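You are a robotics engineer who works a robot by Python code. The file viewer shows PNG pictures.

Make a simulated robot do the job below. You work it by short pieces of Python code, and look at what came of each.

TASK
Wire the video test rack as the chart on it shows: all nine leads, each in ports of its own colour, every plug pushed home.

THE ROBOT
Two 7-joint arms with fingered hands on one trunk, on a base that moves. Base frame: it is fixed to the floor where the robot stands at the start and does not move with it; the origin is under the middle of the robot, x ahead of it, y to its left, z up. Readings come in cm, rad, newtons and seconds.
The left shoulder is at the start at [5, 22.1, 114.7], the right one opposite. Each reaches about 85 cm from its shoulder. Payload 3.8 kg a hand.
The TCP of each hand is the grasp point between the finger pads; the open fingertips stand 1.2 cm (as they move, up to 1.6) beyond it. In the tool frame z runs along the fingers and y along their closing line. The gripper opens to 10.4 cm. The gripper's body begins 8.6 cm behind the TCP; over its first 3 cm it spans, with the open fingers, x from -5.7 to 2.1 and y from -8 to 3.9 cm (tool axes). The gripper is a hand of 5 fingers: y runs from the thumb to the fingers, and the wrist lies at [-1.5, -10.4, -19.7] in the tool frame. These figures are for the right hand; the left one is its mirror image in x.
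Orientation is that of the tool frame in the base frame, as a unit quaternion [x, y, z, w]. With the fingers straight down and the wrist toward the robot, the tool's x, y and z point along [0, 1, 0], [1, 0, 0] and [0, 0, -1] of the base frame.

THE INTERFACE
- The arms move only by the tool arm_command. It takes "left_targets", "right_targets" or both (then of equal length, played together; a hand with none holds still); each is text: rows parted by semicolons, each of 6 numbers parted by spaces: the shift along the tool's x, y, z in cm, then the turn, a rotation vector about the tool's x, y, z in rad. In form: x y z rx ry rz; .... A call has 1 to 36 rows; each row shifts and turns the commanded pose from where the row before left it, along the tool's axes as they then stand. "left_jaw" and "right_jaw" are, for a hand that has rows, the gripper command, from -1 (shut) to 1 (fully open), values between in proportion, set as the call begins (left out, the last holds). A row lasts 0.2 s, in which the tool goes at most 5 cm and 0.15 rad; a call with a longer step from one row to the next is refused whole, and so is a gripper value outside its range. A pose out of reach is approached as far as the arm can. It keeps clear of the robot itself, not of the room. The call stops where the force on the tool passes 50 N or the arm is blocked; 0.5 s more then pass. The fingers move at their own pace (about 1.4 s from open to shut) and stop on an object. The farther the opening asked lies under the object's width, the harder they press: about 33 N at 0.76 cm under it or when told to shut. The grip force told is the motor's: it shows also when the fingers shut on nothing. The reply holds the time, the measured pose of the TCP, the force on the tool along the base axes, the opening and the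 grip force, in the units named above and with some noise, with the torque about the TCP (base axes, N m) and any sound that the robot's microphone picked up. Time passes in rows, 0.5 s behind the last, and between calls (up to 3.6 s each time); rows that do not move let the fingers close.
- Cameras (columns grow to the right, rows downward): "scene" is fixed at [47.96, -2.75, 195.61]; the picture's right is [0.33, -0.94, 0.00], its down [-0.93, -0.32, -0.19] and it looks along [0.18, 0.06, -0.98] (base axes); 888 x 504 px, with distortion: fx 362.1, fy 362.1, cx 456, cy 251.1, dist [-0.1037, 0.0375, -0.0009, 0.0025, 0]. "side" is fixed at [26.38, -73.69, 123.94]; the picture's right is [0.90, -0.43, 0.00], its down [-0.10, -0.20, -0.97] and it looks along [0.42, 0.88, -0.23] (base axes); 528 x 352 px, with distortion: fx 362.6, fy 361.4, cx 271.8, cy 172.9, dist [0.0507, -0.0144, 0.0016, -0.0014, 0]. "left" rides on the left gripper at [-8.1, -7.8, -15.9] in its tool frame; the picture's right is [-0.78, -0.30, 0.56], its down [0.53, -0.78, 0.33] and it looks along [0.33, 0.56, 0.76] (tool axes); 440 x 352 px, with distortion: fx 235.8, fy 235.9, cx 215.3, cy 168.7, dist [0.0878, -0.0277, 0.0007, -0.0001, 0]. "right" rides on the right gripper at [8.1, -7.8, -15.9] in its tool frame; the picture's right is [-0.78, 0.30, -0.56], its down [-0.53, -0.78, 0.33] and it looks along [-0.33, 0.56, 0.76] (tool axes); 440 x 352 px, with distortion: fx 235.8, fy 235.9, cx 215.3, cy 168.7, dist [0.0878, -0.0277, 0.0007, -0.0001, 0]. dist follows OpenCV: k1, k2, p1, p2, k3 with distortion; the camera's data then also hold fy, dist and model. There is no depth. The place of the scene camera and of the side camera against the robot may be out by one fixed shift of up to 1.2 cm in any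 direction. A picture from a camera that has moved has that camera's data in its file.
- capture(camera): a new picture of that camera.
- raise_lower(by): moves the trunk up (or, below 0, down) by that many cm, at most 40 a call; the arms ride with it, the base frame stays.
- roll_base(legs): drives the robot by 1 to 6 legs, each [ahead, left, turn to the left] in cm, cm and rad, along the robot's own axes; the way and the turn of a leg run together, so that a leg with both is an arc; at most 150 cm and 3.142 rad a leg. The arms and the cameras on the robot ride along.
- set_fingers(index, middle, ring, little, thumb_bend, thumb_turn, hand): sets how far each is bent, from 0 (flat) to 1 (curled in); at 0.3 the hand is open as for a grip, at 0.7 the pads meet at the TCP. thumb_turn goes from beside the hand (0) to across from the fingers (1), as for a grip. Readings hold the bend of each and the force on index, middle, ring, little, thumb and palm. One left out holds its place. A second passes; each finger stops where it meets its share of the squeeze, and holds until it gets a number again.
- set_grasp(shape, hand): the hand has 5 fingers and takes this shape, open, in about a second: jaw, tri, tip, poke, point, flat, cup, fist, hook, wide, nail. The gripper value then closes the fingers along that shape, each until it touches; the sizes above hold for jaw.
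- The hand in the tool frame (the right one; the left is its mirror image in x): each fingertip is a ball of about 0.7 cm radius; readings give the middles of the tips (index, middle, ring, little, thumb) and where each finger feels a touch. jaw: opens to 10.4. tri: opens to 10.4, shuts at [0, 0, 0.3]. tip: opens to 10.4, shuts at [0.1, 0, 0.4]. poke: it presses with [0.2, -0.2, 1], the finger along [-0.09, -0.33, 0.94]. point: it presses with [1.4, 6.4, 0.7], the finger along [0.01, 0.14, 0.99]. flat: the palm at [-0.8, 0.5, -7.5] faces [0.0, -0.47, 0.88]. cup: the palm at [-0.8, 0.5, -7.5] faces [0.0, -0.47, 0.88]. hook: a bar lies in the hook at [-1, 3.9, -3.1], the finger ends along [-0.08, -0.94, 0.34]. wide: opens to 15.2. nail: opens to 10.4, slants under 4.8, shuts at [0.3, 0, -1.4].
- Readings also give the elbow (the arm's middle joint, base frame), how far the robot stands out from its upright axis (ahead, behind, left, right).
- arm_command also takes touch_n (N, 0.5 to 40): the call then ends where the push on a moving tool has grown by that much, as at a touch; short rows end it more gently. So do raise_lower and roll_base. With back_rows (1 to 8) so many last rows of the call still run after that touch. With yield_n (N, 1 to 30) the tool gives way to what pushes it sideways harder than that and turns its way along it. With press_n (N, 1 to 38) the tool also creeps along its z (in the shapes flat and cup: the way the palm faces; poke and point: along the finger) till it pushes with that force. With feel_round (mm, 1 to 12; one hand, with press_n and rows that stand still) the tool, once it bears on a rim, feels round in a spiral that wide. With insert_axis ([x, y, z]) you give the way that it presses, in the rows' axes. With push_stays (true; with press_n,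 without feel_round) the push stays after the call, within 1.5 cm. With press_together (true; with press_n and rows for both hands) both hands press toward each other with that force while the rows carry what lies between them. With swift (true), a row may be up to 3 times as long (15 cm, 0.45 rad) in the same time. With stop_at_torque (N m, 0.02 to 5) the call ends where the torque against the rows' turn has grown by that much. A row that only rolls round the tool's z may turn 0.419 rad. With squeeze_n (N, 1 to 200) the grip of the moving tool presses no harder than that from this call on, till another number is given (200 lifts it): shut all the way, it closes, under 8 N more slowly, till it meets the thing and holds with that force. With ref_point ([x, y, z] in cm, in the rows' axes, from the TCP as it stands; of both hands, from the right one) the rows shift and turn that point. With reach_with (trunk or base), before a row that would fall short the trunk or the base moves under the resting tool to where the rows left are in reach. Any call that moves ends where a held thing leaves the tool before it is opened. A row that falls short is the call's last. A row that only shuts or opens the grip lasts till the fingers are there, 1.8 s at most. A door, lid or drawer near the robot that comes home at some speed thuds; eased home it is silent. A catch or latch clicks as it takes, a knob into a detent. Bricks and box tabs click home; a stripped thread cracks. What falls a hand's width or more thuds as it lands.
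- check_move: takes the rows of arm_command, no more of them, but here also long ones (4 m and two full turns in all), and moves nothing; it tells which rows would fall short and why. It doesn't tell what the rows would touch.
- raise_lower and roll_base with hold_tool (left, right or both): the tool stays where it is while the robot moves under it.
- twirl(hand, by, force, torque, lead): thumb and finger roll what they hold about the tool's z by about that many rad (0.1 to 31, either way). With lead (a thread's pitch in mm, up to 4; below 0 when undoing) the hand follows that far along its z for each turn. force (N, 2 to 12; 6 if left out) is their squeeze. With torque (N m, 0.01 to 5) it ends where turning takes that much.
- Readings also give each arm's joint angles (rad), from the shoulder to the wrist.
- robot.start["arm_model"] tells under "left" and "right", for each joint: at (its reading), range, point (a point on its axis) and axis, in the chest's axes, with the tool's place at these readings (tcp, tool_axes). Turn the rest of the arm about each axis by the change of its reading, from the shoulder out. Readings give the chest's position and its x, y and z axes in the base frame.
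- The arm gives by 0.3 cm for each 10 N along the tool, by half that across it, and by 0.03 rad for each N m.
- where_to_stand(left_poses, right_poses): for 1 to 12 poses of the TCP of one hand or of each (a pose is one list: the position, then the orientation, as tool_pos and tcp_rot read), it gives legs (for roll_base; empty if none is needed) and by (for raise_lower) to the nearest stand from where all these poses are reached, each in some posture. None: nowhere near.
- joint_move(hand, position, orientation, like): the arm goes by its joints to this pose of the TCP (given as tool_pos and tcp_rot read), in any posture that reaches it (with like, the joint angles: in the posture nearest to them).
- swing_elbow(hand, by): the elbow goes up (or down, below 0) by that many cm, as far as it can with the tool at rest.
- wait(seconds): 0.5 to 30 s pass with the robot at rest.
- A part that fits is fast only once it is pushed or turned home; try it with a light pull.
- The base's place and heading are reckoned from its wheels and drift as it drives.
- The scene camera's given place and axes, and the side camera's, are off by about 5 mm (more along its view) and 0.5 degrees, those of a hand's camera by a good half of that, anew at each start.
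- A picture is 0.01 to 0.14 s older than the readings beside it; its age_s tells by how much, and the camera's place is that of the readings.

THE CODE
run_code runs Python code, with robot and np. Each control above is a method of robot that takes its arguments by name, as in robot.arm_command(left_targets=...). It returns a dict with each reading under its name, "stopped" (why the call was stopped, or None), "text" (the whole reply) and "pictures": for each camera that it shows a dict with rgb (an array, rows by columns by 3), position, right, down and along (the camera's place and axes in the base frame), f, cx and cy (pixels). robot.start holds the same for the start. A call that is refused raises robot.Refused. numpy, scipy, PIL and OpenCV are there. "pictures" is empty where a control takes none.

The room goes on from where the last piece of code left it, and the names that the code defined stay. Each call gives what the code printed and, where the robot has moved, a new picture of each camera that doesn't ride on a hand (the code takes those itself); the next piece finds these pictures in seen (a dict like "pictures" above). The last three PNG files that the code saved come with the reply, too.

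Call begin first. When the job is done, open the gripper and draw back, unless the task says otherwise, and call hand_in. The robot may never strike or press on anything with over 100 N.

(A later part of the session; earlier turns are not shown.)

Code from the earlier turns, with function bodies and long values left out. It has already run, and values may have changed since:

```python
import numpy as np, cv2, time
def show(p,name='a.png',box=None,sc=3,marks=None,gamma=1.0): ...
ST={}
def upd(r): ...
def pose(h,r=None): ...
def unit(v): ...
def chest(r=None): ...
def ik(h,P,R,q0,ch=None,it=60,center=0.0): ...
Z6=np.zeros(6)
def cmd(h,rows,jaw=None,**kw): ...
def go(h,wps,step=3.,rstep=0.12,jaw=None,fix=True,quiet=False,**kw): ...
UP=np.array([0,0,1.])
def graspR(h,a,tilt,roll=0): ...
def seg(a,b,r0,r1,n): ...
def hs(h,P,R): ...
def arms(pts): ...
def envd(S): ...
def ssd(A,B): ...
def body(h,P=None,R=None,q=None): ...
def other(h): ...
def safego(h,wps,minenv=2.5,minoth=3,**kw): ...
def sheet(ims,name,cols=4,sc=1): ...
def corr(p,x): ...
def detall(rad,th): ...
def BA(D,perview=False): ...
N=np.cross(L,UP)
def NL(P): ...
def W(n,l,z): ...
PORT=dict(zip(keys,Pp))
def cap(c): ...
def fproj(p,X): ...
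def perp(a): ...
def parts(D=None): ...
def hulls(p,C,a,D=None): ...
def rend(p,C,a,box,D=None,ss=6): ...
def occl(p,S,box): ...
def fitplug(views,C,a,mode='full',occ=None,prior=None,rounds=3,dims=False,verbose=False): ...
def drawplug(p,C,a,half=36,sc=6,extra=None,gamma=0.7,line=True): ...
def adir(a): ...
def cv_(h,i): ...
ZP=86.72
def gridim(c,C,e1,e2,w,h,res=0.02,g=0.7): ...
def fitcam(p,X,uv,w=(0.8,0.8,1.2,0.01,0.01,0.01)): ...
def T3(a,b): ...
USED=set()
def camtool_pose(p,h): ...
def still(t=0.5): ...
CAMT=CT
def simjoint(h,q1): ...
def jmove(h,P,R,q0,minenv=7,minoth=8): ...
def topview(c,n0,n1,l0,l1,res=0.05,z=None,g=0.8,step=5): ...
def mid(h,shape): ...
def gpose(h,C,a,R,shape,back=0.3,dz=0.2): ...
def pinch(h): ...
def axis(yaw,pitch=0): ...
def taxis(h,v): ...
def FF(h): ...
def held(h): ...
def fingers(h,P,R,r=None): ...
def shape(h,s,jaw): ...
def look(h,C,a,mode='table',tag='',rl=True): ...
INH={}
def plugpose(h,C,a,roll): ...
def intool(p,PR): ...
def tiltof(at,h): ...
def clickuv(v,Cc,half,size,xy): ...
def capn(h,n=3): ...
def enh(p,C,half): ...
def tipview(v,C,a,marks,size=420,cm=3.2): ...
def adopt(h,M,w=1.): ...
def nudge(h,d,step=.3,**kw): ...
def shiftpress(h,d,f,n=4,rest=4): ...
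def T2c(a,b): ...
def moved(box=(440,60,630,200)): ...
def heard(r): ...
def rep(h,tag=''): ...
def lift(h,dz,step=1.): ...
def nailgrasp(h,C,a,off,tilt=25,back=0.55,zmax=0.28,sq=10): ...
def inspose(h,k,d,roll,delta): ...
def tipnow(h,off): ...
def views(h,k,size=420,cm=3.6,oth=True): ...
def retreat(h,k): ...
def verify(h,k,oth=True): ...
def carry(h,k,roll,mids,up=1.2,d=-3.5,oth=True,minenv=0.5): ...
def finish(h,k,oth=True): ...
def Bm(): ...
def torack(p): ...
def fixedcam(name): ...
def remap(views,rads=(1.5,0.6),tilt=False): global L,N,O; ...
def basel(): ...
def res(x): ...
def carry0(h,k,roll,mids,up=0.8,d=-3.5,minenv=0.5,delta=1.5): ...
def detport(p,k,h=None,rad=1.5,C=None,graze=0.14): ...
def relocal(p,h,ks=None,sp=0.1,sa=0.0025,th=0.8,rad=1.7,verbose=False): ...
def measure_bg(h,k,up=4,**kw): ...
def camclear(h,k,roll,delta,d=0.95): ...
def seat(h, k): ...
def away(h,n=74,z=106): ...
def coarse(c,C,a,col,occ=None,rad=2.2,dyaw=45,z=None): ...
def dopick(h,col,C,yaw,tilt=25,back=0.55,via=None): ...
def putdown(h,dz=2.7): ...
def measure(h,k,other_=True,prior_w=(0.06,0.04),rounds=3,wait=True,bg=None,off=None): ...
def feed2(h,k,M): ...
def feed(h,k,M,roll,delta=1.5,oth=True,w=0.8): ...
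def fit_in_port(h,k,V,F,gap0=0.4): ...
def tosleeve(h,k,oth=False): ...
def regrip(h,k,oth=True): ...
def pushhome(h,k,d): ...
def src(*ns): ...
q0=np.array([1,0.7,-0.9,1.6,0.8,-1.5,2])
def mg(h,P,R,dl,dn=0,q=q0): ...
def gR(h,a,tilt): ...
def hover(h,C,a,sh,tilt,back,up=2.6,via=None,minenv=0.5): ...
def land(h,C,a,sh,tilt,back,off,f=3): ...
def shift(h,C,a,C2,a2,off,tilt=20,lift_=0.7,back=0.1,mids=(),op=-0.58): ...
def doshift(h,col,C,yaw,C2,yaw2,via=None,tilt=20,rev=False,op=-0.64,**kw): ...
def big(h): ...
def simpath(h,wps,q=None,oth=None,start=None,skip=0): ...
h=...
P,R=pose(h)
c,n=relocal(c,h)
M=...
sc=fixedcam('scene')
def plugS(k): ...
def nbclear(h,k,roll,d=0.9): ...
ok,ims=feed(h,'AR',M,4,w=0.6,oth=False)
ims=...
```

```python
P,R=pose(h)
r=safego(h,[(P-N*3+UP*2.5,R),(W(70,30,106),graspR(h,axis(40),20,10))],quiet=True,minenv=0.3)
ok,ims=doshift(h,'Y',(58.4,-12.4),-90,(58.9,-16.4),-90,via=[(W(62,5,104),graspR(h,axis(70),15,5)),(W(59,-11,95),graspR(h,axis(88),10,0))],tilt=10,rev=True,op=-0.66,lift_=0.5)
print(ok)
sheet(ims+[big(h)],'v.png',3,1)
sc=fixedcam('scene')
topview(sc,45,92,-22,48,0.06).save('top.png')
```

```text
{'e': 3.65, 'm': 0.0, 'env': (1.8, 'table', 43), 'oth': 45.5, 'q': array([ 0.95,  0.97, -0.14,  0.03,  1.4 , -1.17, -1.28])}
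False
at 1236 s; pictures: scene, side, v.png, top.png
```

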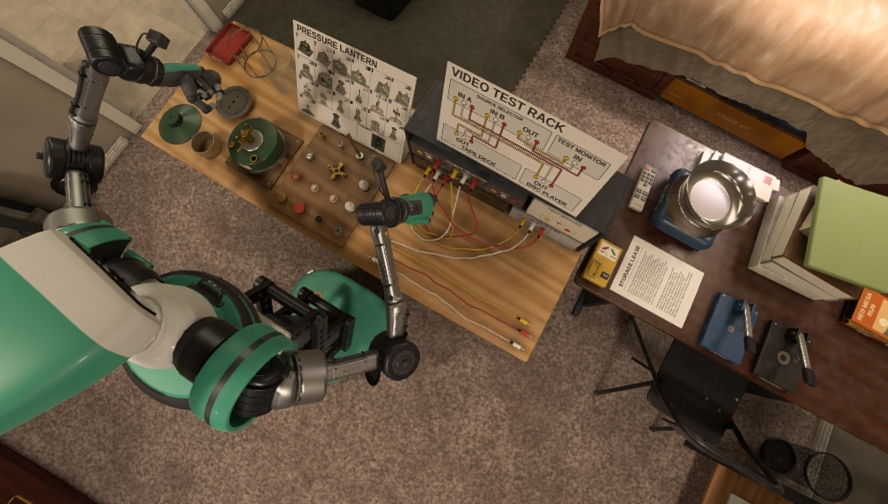

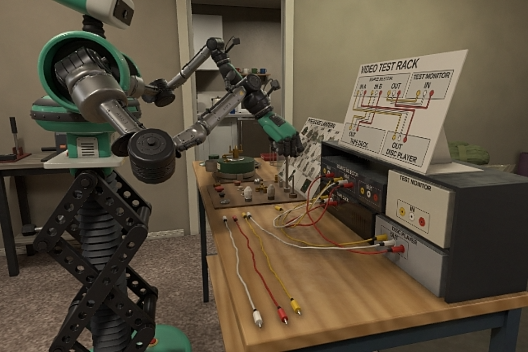

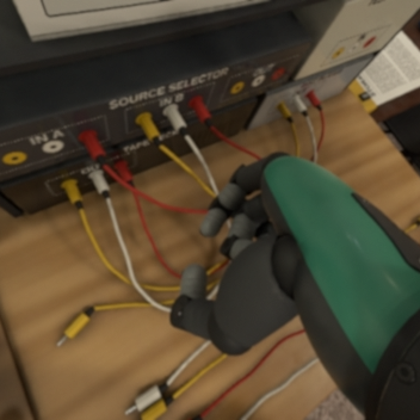

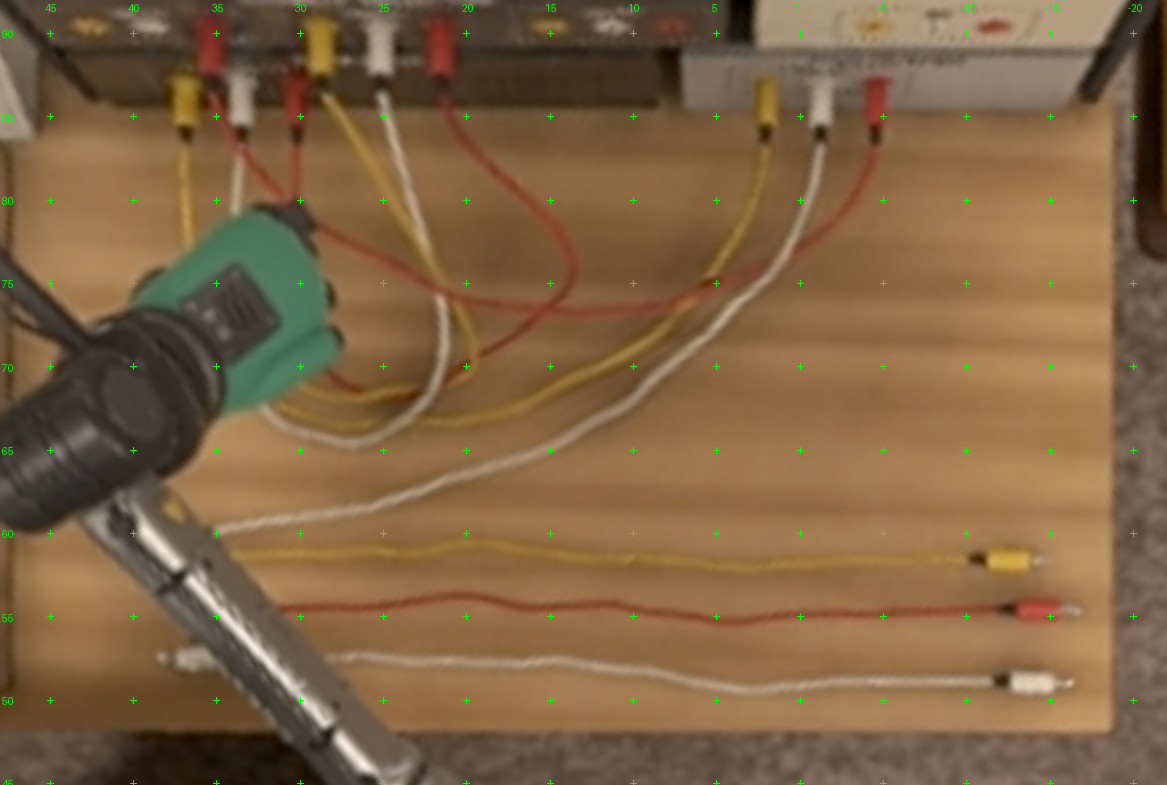

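```python
cp,cR=chest()
a=axis(90);R1=graspR(h,a,10);G=gpose(h,W(58.9,-16.4,ZP),a,R1,'tip',0)
print(ik(h,G,R1,np.array([0.95,0.97,-0.14,0.5,1.4,-1.17,-1.28]),center=.3,ch=(cp-UP*8,cR))[:3])
print(envd(body('left')-[0,0,8,0]))
r=safego(h,[(W(62,8,108),graspR(h,axis(70),15,5))],quiet=True)
r=upd(robot.raise_lower(by=-8));print(r['stopped'],NL(pose(h)[0]),NL(pose('left')[0]))
ok,ims=doshift(h,'Y',(58.4,-12.4),-90,(58.9,-16.4),-90,via=[(W(59,-11,95),graspR(h,axis(88),10,0))],tilt=10,rev=True,op=-0.66,lift_=0.5)
print(ok)
sheet(ims+[big(h)],'v.png',3,1)
sc=fixedcam('scene')
topview(sc,45,92,-22,48,0.06).save('top.png')
```

```text
(array([ 0.91,  1.05, -0.07,  0.23,  1.32, -1.26, -1.11]), np.float64(0.019505812979563115), 0.19481051620724263)
(11.8, 'burner', 43)
None [ 62.05   8.21 100.14] [ 64.06  79.5  114.12]
{'e': 0.0, 'm': 0.53, 'env': (1.8, 'table', 43), 'oth': 49.2, 'q': array([ 0.58,  1.13,  0.06,  0.57,  1.5 , -1.27, -0.95])}
hover ports 0 score 0.92 plug [ 58.49 -12.62  86.72] yaw -91 e 0.08 moved 0.2
landed pinch [ 58.34 -12.53  86.87] F [-0.2  0.   0.6] ff [0.8, 0.0, 0.1, 0.1, 3.2, 0.1] op 1.67 tch [(0, [-0.5, 1.55, 1.01]), (4, [-0.64, -1.78, 1.13])]   
moved pinch [ 58.77 -16.22  86.88] F [0.6 0.2 0.1] ff [3.8, 0.1, 0.1, 0.0, 3.8, 0.1] op 0.45 tch [(0, [0.09, 0.48, 0.6]), (4, [-0.06, -0.69, 0.53])]   
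True
at 1256 s; pictures: scene, side, v.png, top.png
```

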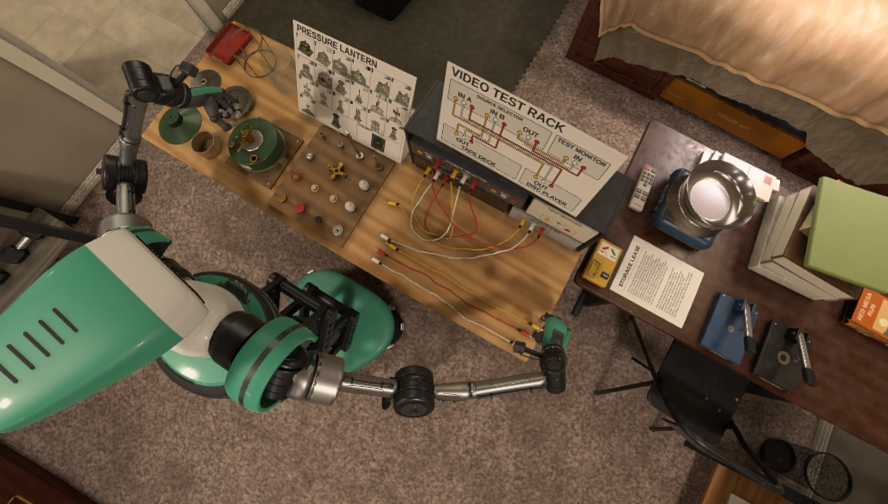

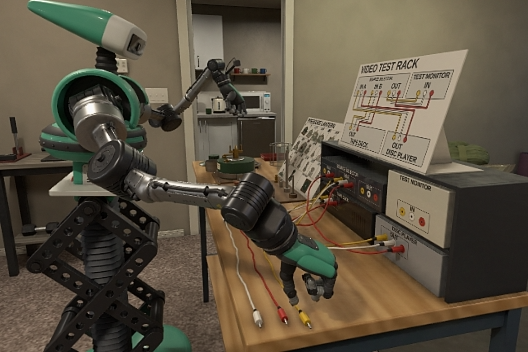

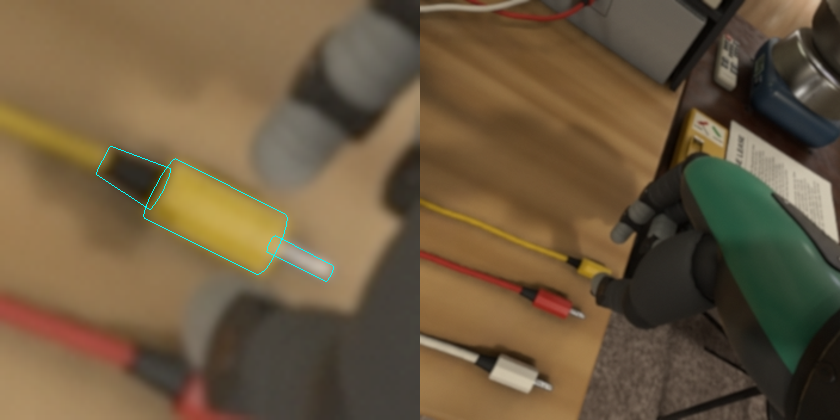

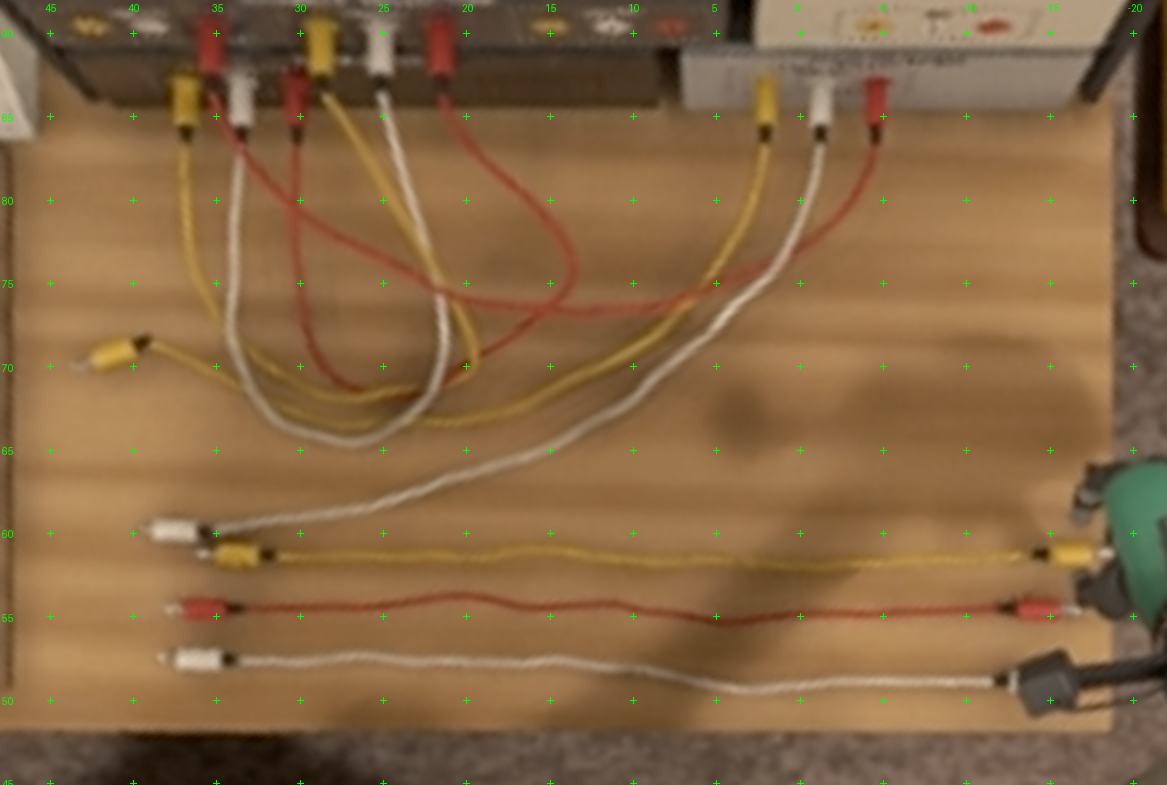

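```python
r=safego(h,[(W(60,-10,96),pose(h)[1]),(W(60,15,98),graspR(h,axis(85),12,0))],quiet=True,minenv=1)
r=upd(robot.raise_lower(by=8));print(r['stopped'],NL(pose(h)[0]),NL(pose('left')[0]))
ok,ims=doshift(h,'W',(60.2,37.6),92,(63.8,38.0),92,via=(W(60,35,96),graspR(h,axis(88),12,0)),tilt=12,lift_=0.6,op=-0.65)
print(ok)
if ok:
    ok,i2=dopick(h,'W',(63.7,37.9),92,tilt=24,back=0.5);ims+=i2;print(ok)
sheet(ims+[big(h)],'v.png',4,1)
if ok:
    for ro in(-15,-20,-25,-30):
        P,R=inspose(h,'AW',0.9,ro,1.5);q,e,m,pts=ik(h,P,R,q0,center=.3);print(ro,nbclear(h,'AW',ro),round(m,2),round(e,2),envd(arms(pts)),NL(pts[5]))
```

```text
None [ 60.02  14.84 105.95] [ 63.99  79.53 121.88]
{'e': 0.0, 'm': 0.27, 'env': (1.8, 'table', 43), 'oth': 38.4, 'q': array([ 0.2 ,  0.73, -0.54,  1.95,  0.47, -1.03,  0.73])}
hover ports 0 score 1.04 plug [60.2  37.35 86.72] yaw 87 e 0.04 moved 0.3
landed pinch [60.12 37.12 86.89] F [-0.1  0.   0.9] ff [0.0, 0.1, 0.0, 0.1, 4.3, 0.0] op 1.98 tch [(4, [-0.6, -1.87, 1.13])]   
moved pinch [63.66 37.86 86.94] F [ 0.4 -0.4  0.7] ff [3.5, 0.0, 0.0, 0.1, 3.8, 0.1] op 0.61 tch [(0, [0.07, 0.55, 0.63]), (4, [0.01, -0.74, 0.55])]   
True
hover ports 0 score 1.09 plug [63.76 37.87 86.72] yaw 95 e 0.07 moved 0.1
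landed pinch [63.73 37.24 86.74] F [-0.1 -0.2  1.1] ff [2.3, 0.1, 0.0, 0.1, 1.5, 0.0] op 2.16 tch [(0, [-0.31, 2.1, -0.76]), (4, [-0.17, -2.1, -0.81])]   
held ports 0 cam-read [ 0.22 -0.11  0.2 ] plug [63.56 37.89 86.72] [95.77  0.  ] e 0.058
in hand [ 0.78 -0.28 -0.89] [22.2 -1.3] pinch [ 0.35 -0.17 -1.44]
lifted pinch [63.56 37.39 89.01] F [-0.2 -0.4 -0.1] ff [8.7, 0.1, 0.1, 0.1, 8.5, 0.0] op 0.69 tch [(0, [0.33, 0.43, -1.25]), (4, [0.32, -0.83, -1.36])]   
True
-15 (0.02, 1.58, (1.5, 'rack', 2)) 0.3 0.0 (5.5, 'rod', 0) [ 74.62  49.58 112.15]
-20 (0.26, 1.82, (1.5, 'rack', 2)) 0.3 0.0 (3.9, 'rod', 0) [ 74.62  50.67 110.86]
-25 (0.5, 2.06, (1.5, 'rack', 2)) 0.31 0.0 (2.4, 'rod', 0) [ 74.62  51.63 109.48]
-30 (0.7, 2.29, (1.5, 'rack', 2)) 0.25 0.0 (1.0, 'rod', 0) [ 74.62  52.47 108.02]
at 1290 s; pictures: scene, side, v.png
```

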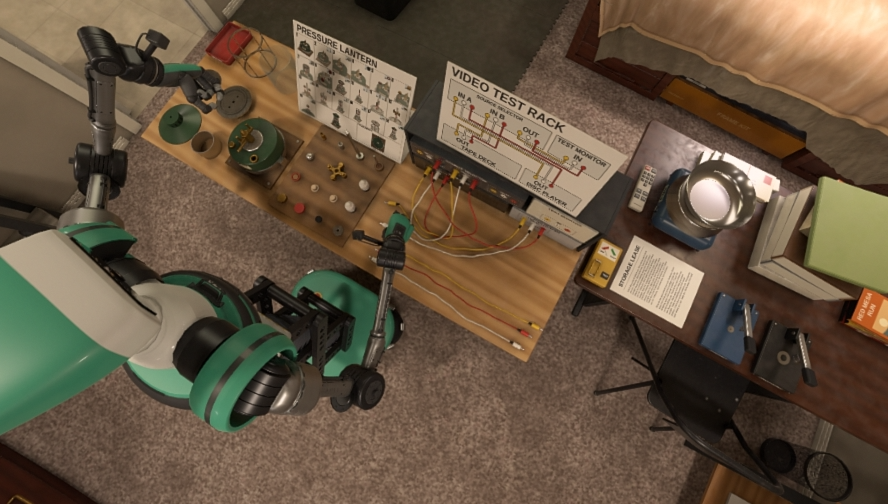

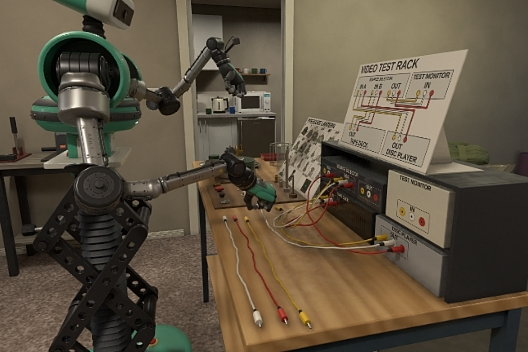

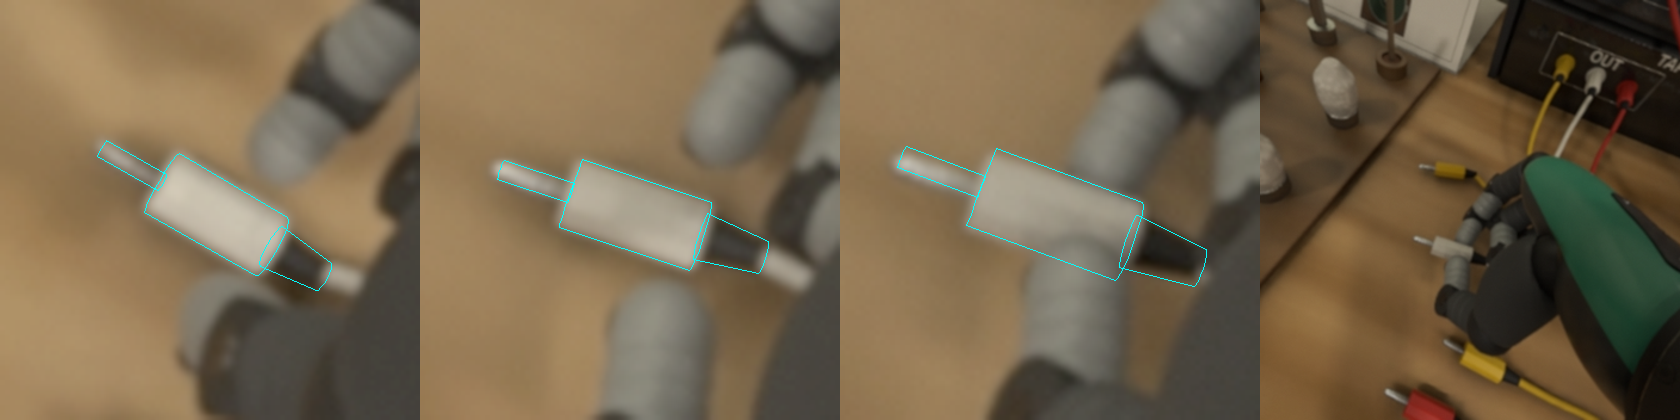

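```python
def touchdepth(h,n=5):
    T=[];Fp=[]
    for i in range(n):
        cmd(h,[Z6]);t=ST.get(h+'_touch');T.append((np.array(t[0])+np.array(t[4]))/2);Fp.append(pinch(h))
    T=np.mean(T,0);Fp=np.mean(Fp,0);X=Fp+(T-Fp)/0.57
    Ct,at=INH[h];u=unit(np.array([0,0,1.])-at*at[2]);d=(X-Ct)@u
    print('touch',T,'tips',Fp,'axis by touch lies %.2f deeper than by sight'%d);return d,u
ok=carry0(h,'AW',-22,[(63,36,95,85,3),(66,35,102,50,0),(73,35,102.5,12,-12)],d=-5,up=0.8)
print(ok,ST['right_joint angles'])
if ok:
    M=measure(h,'AW',other_=False);touchdepth(h)
    sheet(M['ims']+[big(h)],'v.png',2,1)
```

```text
carried pinch [ 77.48  35.35 100.22] F [ 0.9 -0.5  0.2] ff [8.3, 0.0, 0.0, 0.1, 8.3, 0.0] op 0.65 tch [(0, [0.29, 0.34, -1.29]), (4, [0.32, -0.76, -1.31])]   
True [0.723, -0.026, -0.599, 1.161, -0.777, -1.841, 1.929]
ports 2 0 cam-read [-0.07 -0.03  0.05] tip pred [-5.17 -0.04  0.89] [0.6 1.1] fit [-5.15  0.04  0.82] [1.4 0.3] e 0.04 in hand [ 0.79 -0.33 -0.87] [22.6 -2.4]
touch [ 0.29 -0.21 -1.32] tips [ 0.39 -0.2  -1.41] axis by touch lies -0.12 deeper than by sight
at 1298 s; pictures: scene, side, v.png
```

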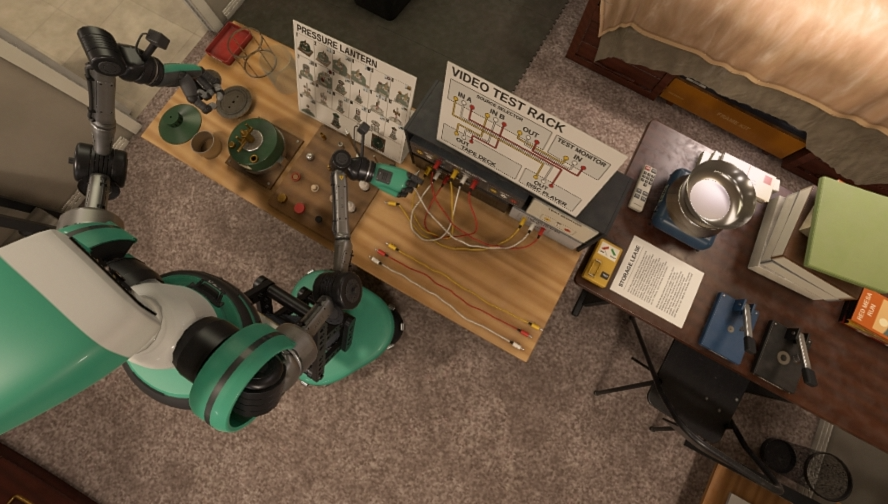

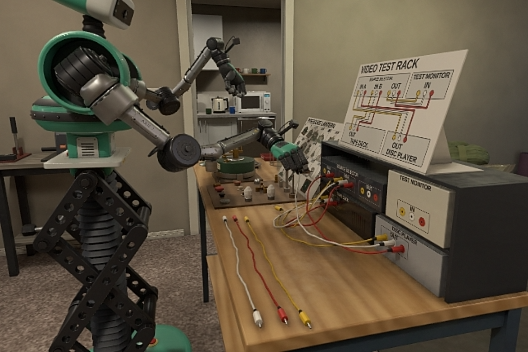

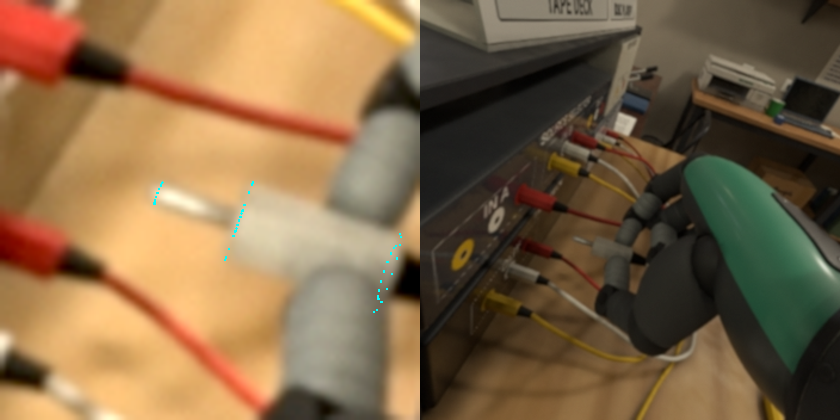

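```python
src('adopt')
def raycorr(h,M,s):
    r=unit(INH[h][0]-CAMT[h][0])*s;INH[h]=(INH[h][0]+r,INH[h][1]);M['C']=M['C']+M['R']@r;M['C0']=M['C0']+M['R']@r
raycorr(h,M,-0.1)
ok,ims=feed(h,'AW',M,-22,w=0.6,oth=False)
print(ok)
if ok: ims+=finish(h,'AW',oth=False)
sheet(ims+[big(h)],'v.png',4,1)
```

```text
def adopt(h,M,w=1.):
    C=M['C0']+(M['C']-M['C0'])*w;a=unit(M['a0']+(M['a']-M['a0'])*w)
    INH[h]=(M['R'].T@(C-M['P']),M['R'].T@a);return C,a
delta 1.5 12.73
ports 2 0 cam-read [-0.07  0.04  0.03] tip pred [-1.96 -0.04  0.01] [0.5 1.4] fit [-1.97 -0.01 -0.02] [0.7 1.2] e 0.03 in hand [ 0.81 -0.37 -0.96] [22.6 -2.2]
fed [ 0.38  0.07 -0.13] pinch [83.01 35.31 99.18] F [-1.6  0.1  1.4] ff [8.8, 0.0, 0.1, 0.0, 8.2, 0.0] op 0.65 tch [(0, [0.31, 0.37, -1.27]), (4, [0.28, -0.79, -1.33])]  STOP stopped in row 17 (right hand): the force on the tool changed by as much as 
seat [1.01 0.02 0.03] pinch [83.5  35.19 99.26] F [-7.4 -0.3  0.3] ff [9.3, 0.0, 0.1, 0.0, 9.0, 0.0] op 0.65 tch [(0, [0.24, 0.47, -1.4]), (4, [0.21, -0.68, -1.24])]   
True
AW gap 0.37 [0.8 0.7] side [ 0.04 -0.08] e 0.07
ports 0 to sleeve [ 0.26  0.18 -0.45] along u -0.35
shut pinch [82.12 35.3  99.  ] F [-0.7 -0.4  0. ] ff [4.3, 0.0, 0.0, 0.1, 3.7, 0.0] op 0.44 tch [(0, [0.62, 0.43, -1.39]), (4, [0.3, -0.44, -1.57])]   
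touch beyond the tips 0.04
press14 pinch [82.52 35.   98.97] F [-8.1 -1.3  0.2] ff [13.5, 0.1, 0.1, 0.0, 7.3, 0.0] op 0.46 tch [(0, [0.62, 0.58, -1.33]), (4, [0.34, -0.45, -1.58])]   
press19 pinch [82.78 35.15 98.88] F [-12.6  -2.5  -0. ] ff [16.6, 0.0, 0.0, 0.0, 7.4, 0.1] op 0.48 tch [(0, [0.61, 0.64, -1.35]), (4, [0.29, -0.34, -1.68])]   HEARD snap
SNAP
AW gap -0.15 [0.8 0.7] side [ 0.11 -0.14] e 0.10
at 1325 s; pictures: scene, side, v.png
```

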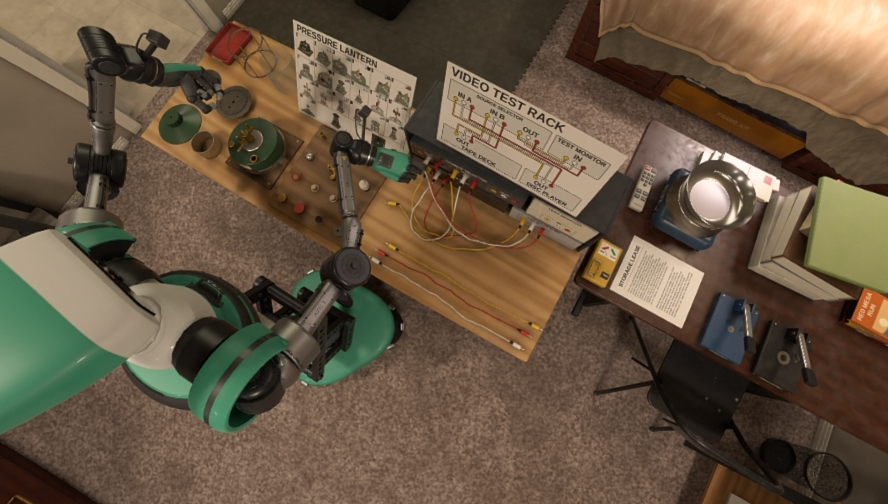

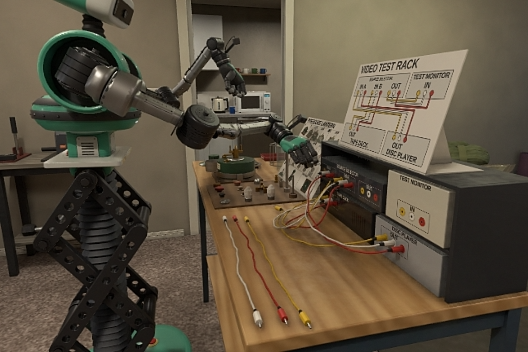

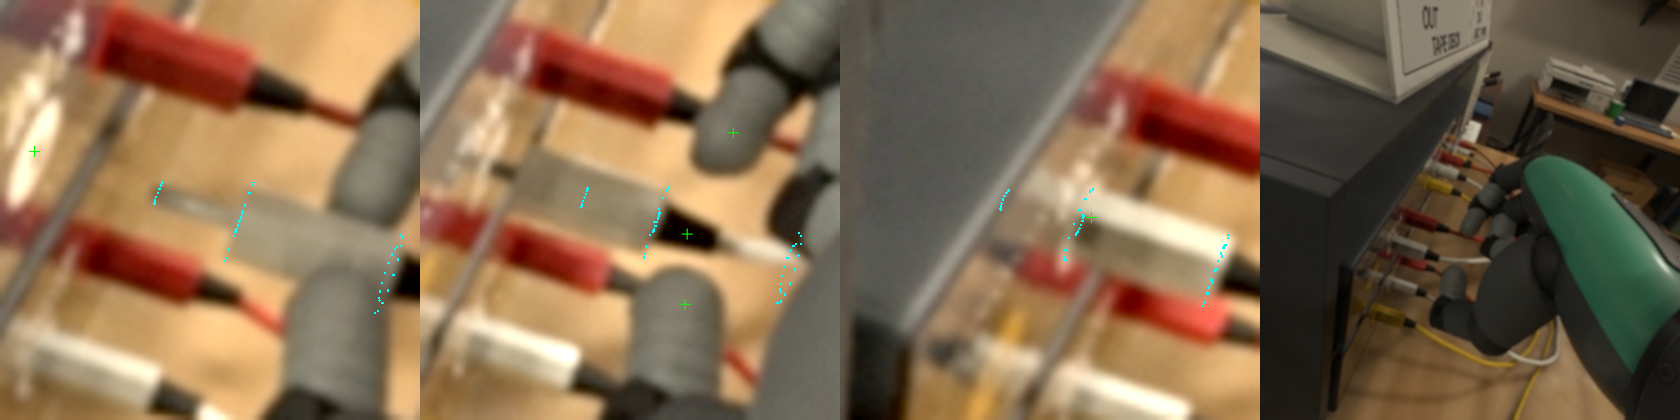

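```python
P,R=pose(h)
r=safego(h,[(P-N*3+UP*2.5,R),(W(70,36,106),graspR(h,axis(40),20,5))],quiet=True,minenv=0.3)
ok,ims=dopick(h,'Y',(70.8,41.0),108,tilt=24,back=0.5,via=(W(69,39,97),graspR(h,axis(95),22,0)))
print(ok)
sheet(ims+[big(h)],'v.png',4,1)
if ok:
    d,u=touchdepth(h)
    for ro in(-15,-18,-21,-25):
        P,R=inspose(h,'AY',0.9,ro,1.5);q,e,m,pts=ik(h,P,R,q0,center=.3);print(ro,nbclear(h,'AY',ro),round(m,2),round(e,2),envd(arms(pts)),NL(pts[5]))
```

```text
hover ports 1 score 1.02 plug [70.8  41.24 86.72] yaw 110 e 0.08 moved 0.2
landed pinch [71.1  40.6  86.83] F [ 0.  -0.1  1.2] ff [2.1, 0.1, 0.1, 0.0, 1.7, 0.0] op 2.09 tch [(0, [-0.25, 1.94, -0.8]), (4, [-0.22, -2.1, -0.72])]   
held ports 0 cam-read [0.07 0.02 0.11] plug [70.65 40.95 86.72] [110.87   0.  ] e 0.101
in hand [ 0.59 -0.34 -1.12] [22.1 -0.7] pinch [ 0.34 -0.18 -1.48]
lifted pinch [70.97 40.57 89.11] F [-0.2  0.3  0. ] ff [8.8, 0.0, 0.0, 0.1, 8.9, 0.0] op 0.7 tch [(0, [0.27, 0.54, -1.35]), (4, [0.27, -0.69, -1.41])]   
True
touch [ 0.26 -0.09 -1.41] tips [ 0.32 -0.17 -1.46] axis by touch lies -0.10 deeper than by sight
-15 (0.0, 1.36, (1.2, 'rack', 2)) 0.32 0.0 (3.6, 'rod', 0) [ 74.82  52.61 112.08]
-18 (0.15, 1.51, (1.2, 'rack', 2)) 0.29 0.0 (2.7, 'rod', 0) [ 74.82  53.27 111.32]
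-21 (0.3, 1.66, (1.2, 'rack', 2)) 0.25 0.01 (1.8, 'rod', 0) [ 74.81  53.89 110.54]
-25 (0.49, 1.86, (1.2, 'rack', 2)) 0.12 0.07 (0.7, 'rod', 0) [ 74.77  54.62 109.46]
at 1344 s; pictures: scene, side, v.png
```

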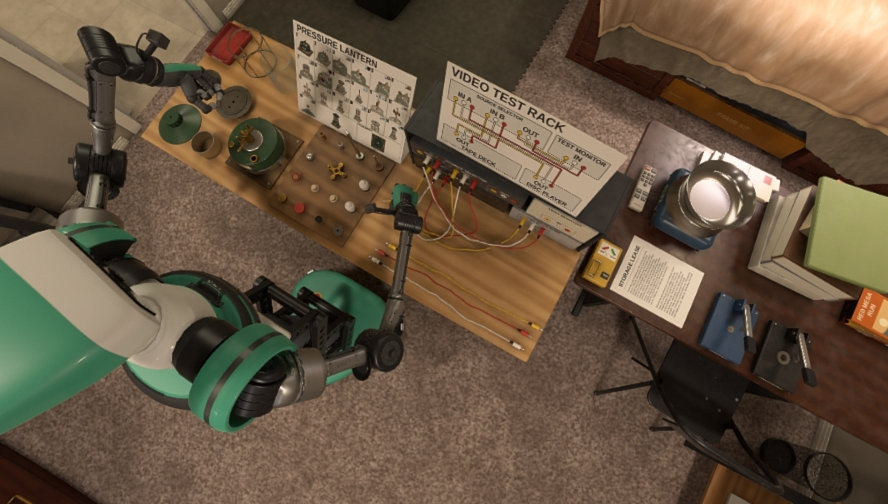

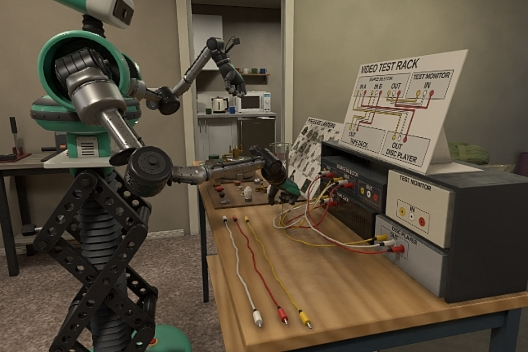

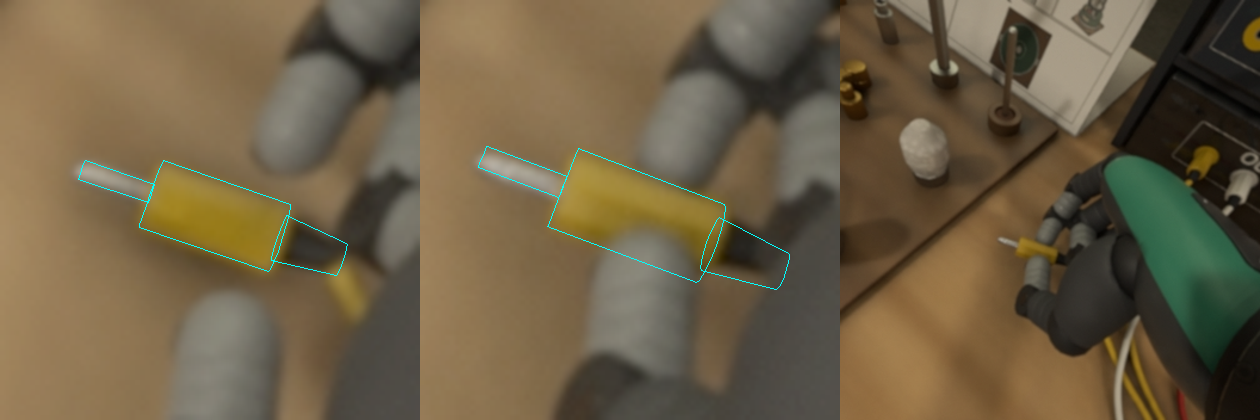

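```python
wps=[plugpose(h,W(64,38,90.3),axis(105),0),plugpose(h,W(58.5,35.5,90.8),axis(105),0),plugpose(h,W(59,34,97),axis(90),3)]
r=safego(h,wps,step=1.2,rstep=.1,minenv=0.5,quiet=True);rep(h,'out')
sc=fixedcam('scene')
topview(sc,45,92,-22,48,0.06).save('top.png')
sd=fixedcam('side');show(sd,None,(210,150,420,290),5).save('v.png')
```

```text
out pinch [59.2  33.6  97.24] F [-0.9 -0.6 -0.7] ff [8.8, 0.1, 0.1, 0.0, 8.7, 0.1] op 0.7 tch [(0, [0.38, 0.52, -1.41]), (4, [0.26, -0.72, -1.4])]
at 1349 s; pictures: scene, side, top.png, v.png
```

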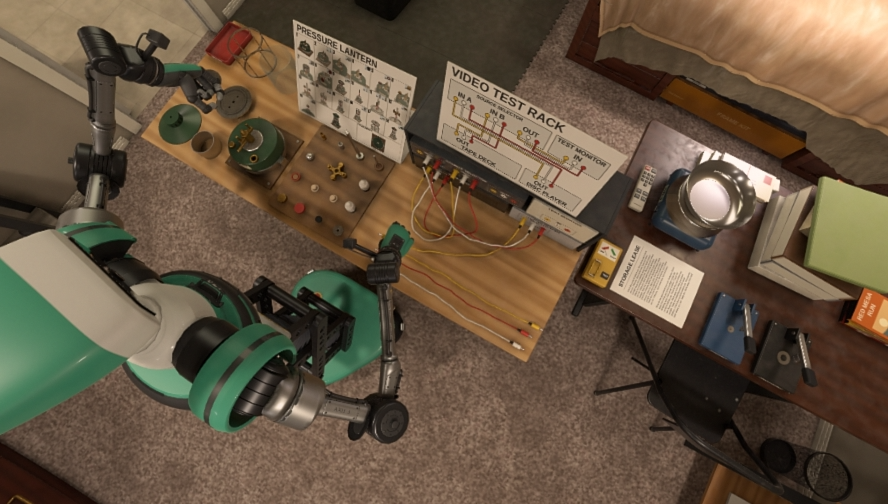

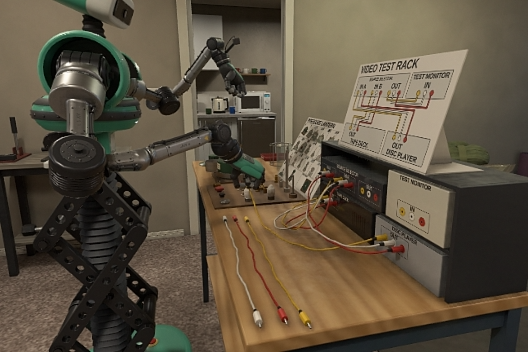

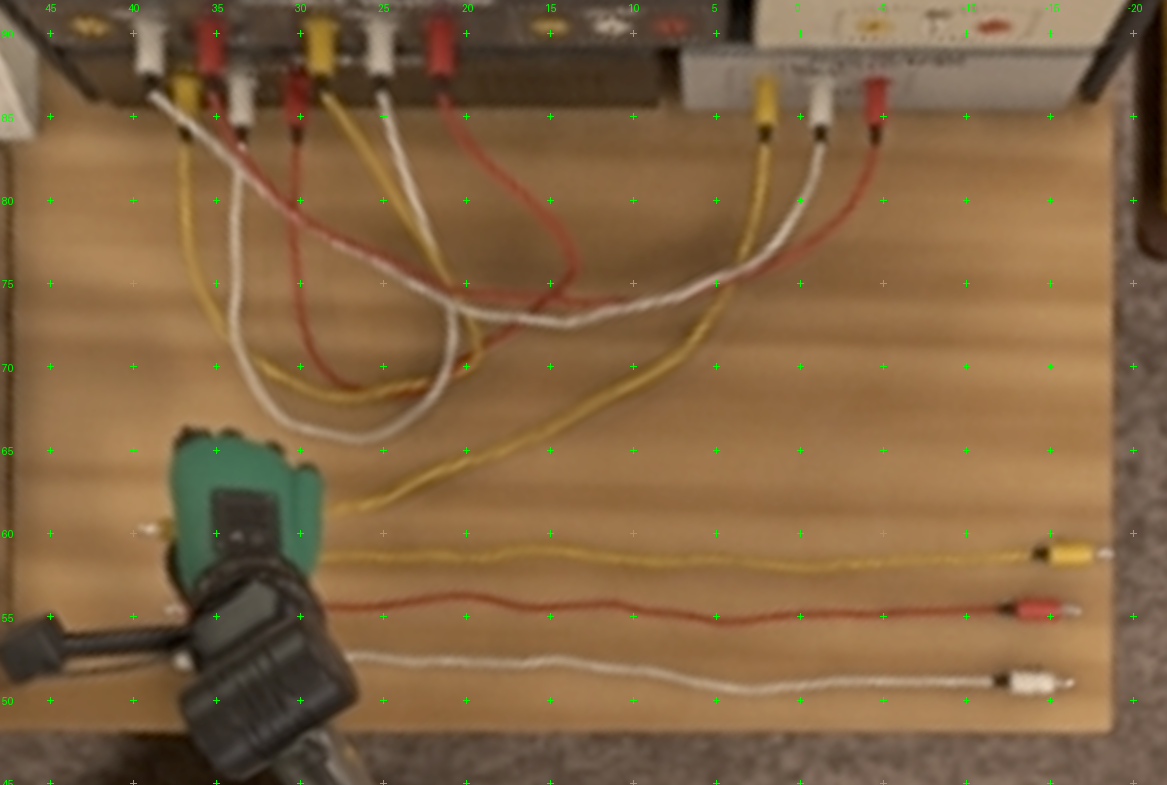

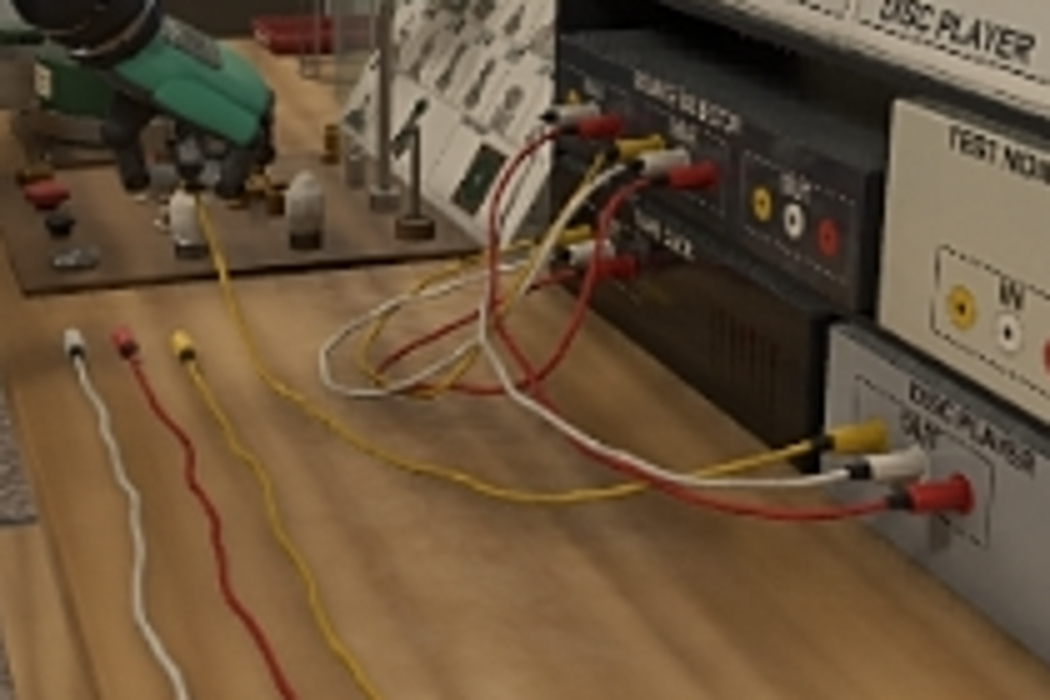

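```python
ok=carry0(h,'AY',-18,[(61,35,104,75,3),(67,37,105,45,0),(73,38,103.5,12,-10)],d=-5,up=0.8)
print(ok,ST['right_joint angles'])
if ok:
    M=measure(h,'AY',other_=False);touchdepth(h)
    sheet(M['ims']+[big(h)],'v.png',2,1)
```

```text
carried pinch [ 77.69  38.4  100.11] F [-0.9  0.2  0. ] ff [8.8, 0.1, 0.0, 0.0, 8.7, 0.0] op 0.66 tch [(0, [0.26, 0.52, -1.28]), (4, [0.27, -0.75, -1.36])]   
True [0.833, 0.014, -0.778, 1.115, -0.508, -1.909, 2.063]
ports 1 0 cam-read [-0.08 -0.02  0.25] tip pred [-5.14 -0.05  1.06] [0.5 1.5] fit [-5.15  0.05  0.98] [2.1 0.1] e 0.11 in hand [ 0.58 -0.36 -1.11] [22.9 -2.7]
touch [ 0.3  -0.09 -1.36] tips [ 0.32 -0.17 -1.46] axis by touch lies -0.04 deeper than by sight
at 1358 s; pictures: scene, side, v.png
```

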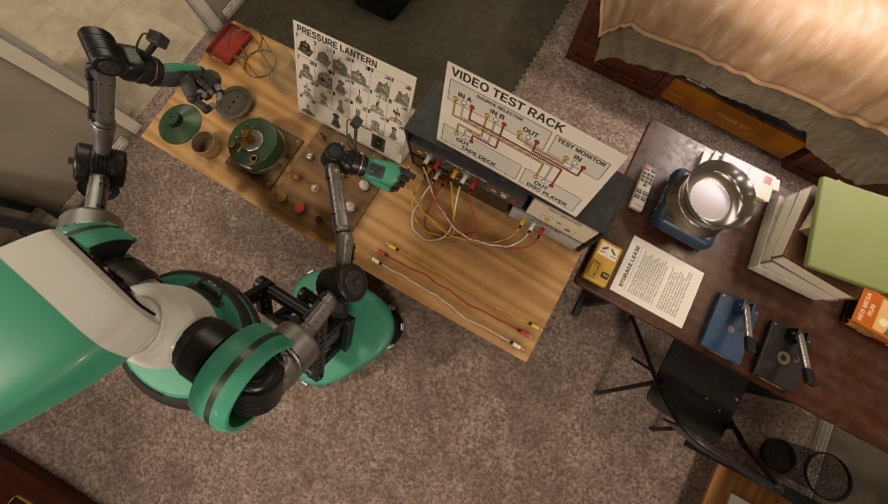

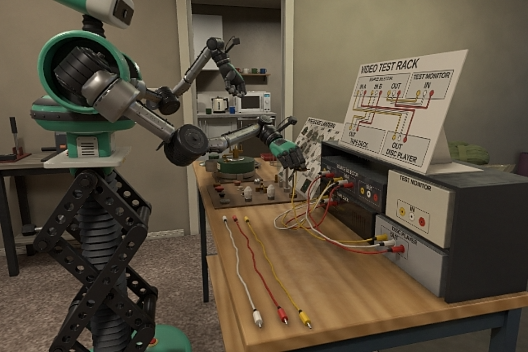

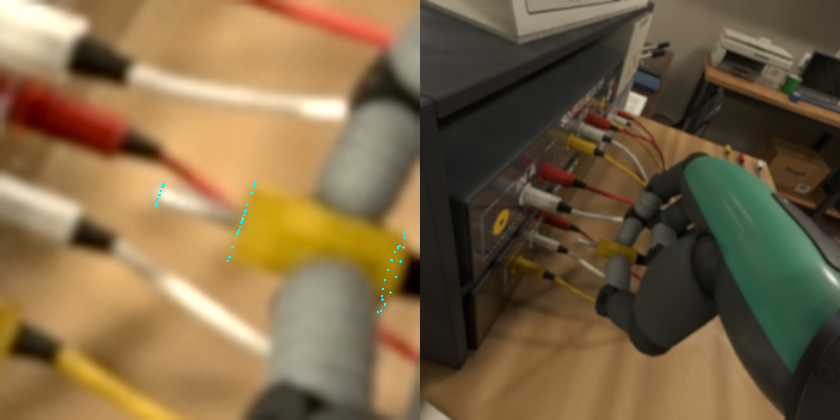

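```python
raycorr(h,M,-0.05)
ok,ims=feed(h,'AY',M,-18,w=0.6,oth=False)
print(ok)
if ok: ims+=finish(h,'AY',oth=False)
sheet(ims+[big(h)],'v.png',4,1)
```

```text
delta 1.5 12.49
ports 1 0 cam-read [-0.12  0.03  0.2 ] tip pred [-1.96 -0.03 -0.04] [0.5 0.9] fit [-1.98  0.02 -0.08] [1.  0.4] e 0.11 in hand [ 0.58 -0.4  -1.15] [22.9 -2.6]
fed [ 0.46 -0.01  0.16] pinch [83.34 38.32 99.21] F [-1.5  0.3 -0.7] ff [9.2, 0.0, 0.0, 0.0, 8.8, 0.0] op 0.66 tch [(0, [0.21, 0.45, -1.27]), (4, [0.27, -0.65, -1.3])]  STOP stopped in row 17 (right hand): the force on the tool changed by as much as 
seat [ 0.84 -0.02  0.18] pinch [83.69 38.32 99.32] F [-7.3  0.2  1.3] ff [10.6, 0.2, 0.1, 0.1, 10.0, 0.0] op 0.66 tch [(0, [0.22, 0.33, -1.2]), (4, [0.27, -0.78, -1.25])]   
True
AY gap 0.74 [ 2.3 -0.5] side [-0.13  0.07] e 0.12
ports 0 to sleeve [-0.09  0.15 -0.22] along u -0.16
shut pinch [82.17 38.57 98.9 ] F [-0.7 -0.4  0.2] ff [5.2, 0.0, 0.0, 0.0, 4.6, 0.0] op 0.3 tch [(0, [0.5, 0.18, -1.3]), (4, [0.27, -0.51, -1.38])]   
touch beyond the tips 0.12
press14 pinch [82.18 38.31 99.01] F [-8.  -1.4  0.1] ff [11.9, 0.0, 0.0, 0.1, 9.3, 0.0] op 0.24 tch [(0, [0.6, 0.18, -1.24]), (4, [0.38, -0.53, -1.35])]   
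press19 pinch [82.78 38.31 98.9 ] F [-12.4  -2.2   0.1] ff [15.9, 0.1, 0.0, 0.1, 9.9, 0.0] op 0.27 tch [(0, [0.55, 0.28, -1.31]), (4, [0.31, -0.51, -1.35])]   HEARD snap
SNAP
AY gap -0.10 [-2.1  3.2] side [ 0.   -0.03] e 0.13
at 1385 s; pictures: scene, side, v.png
```

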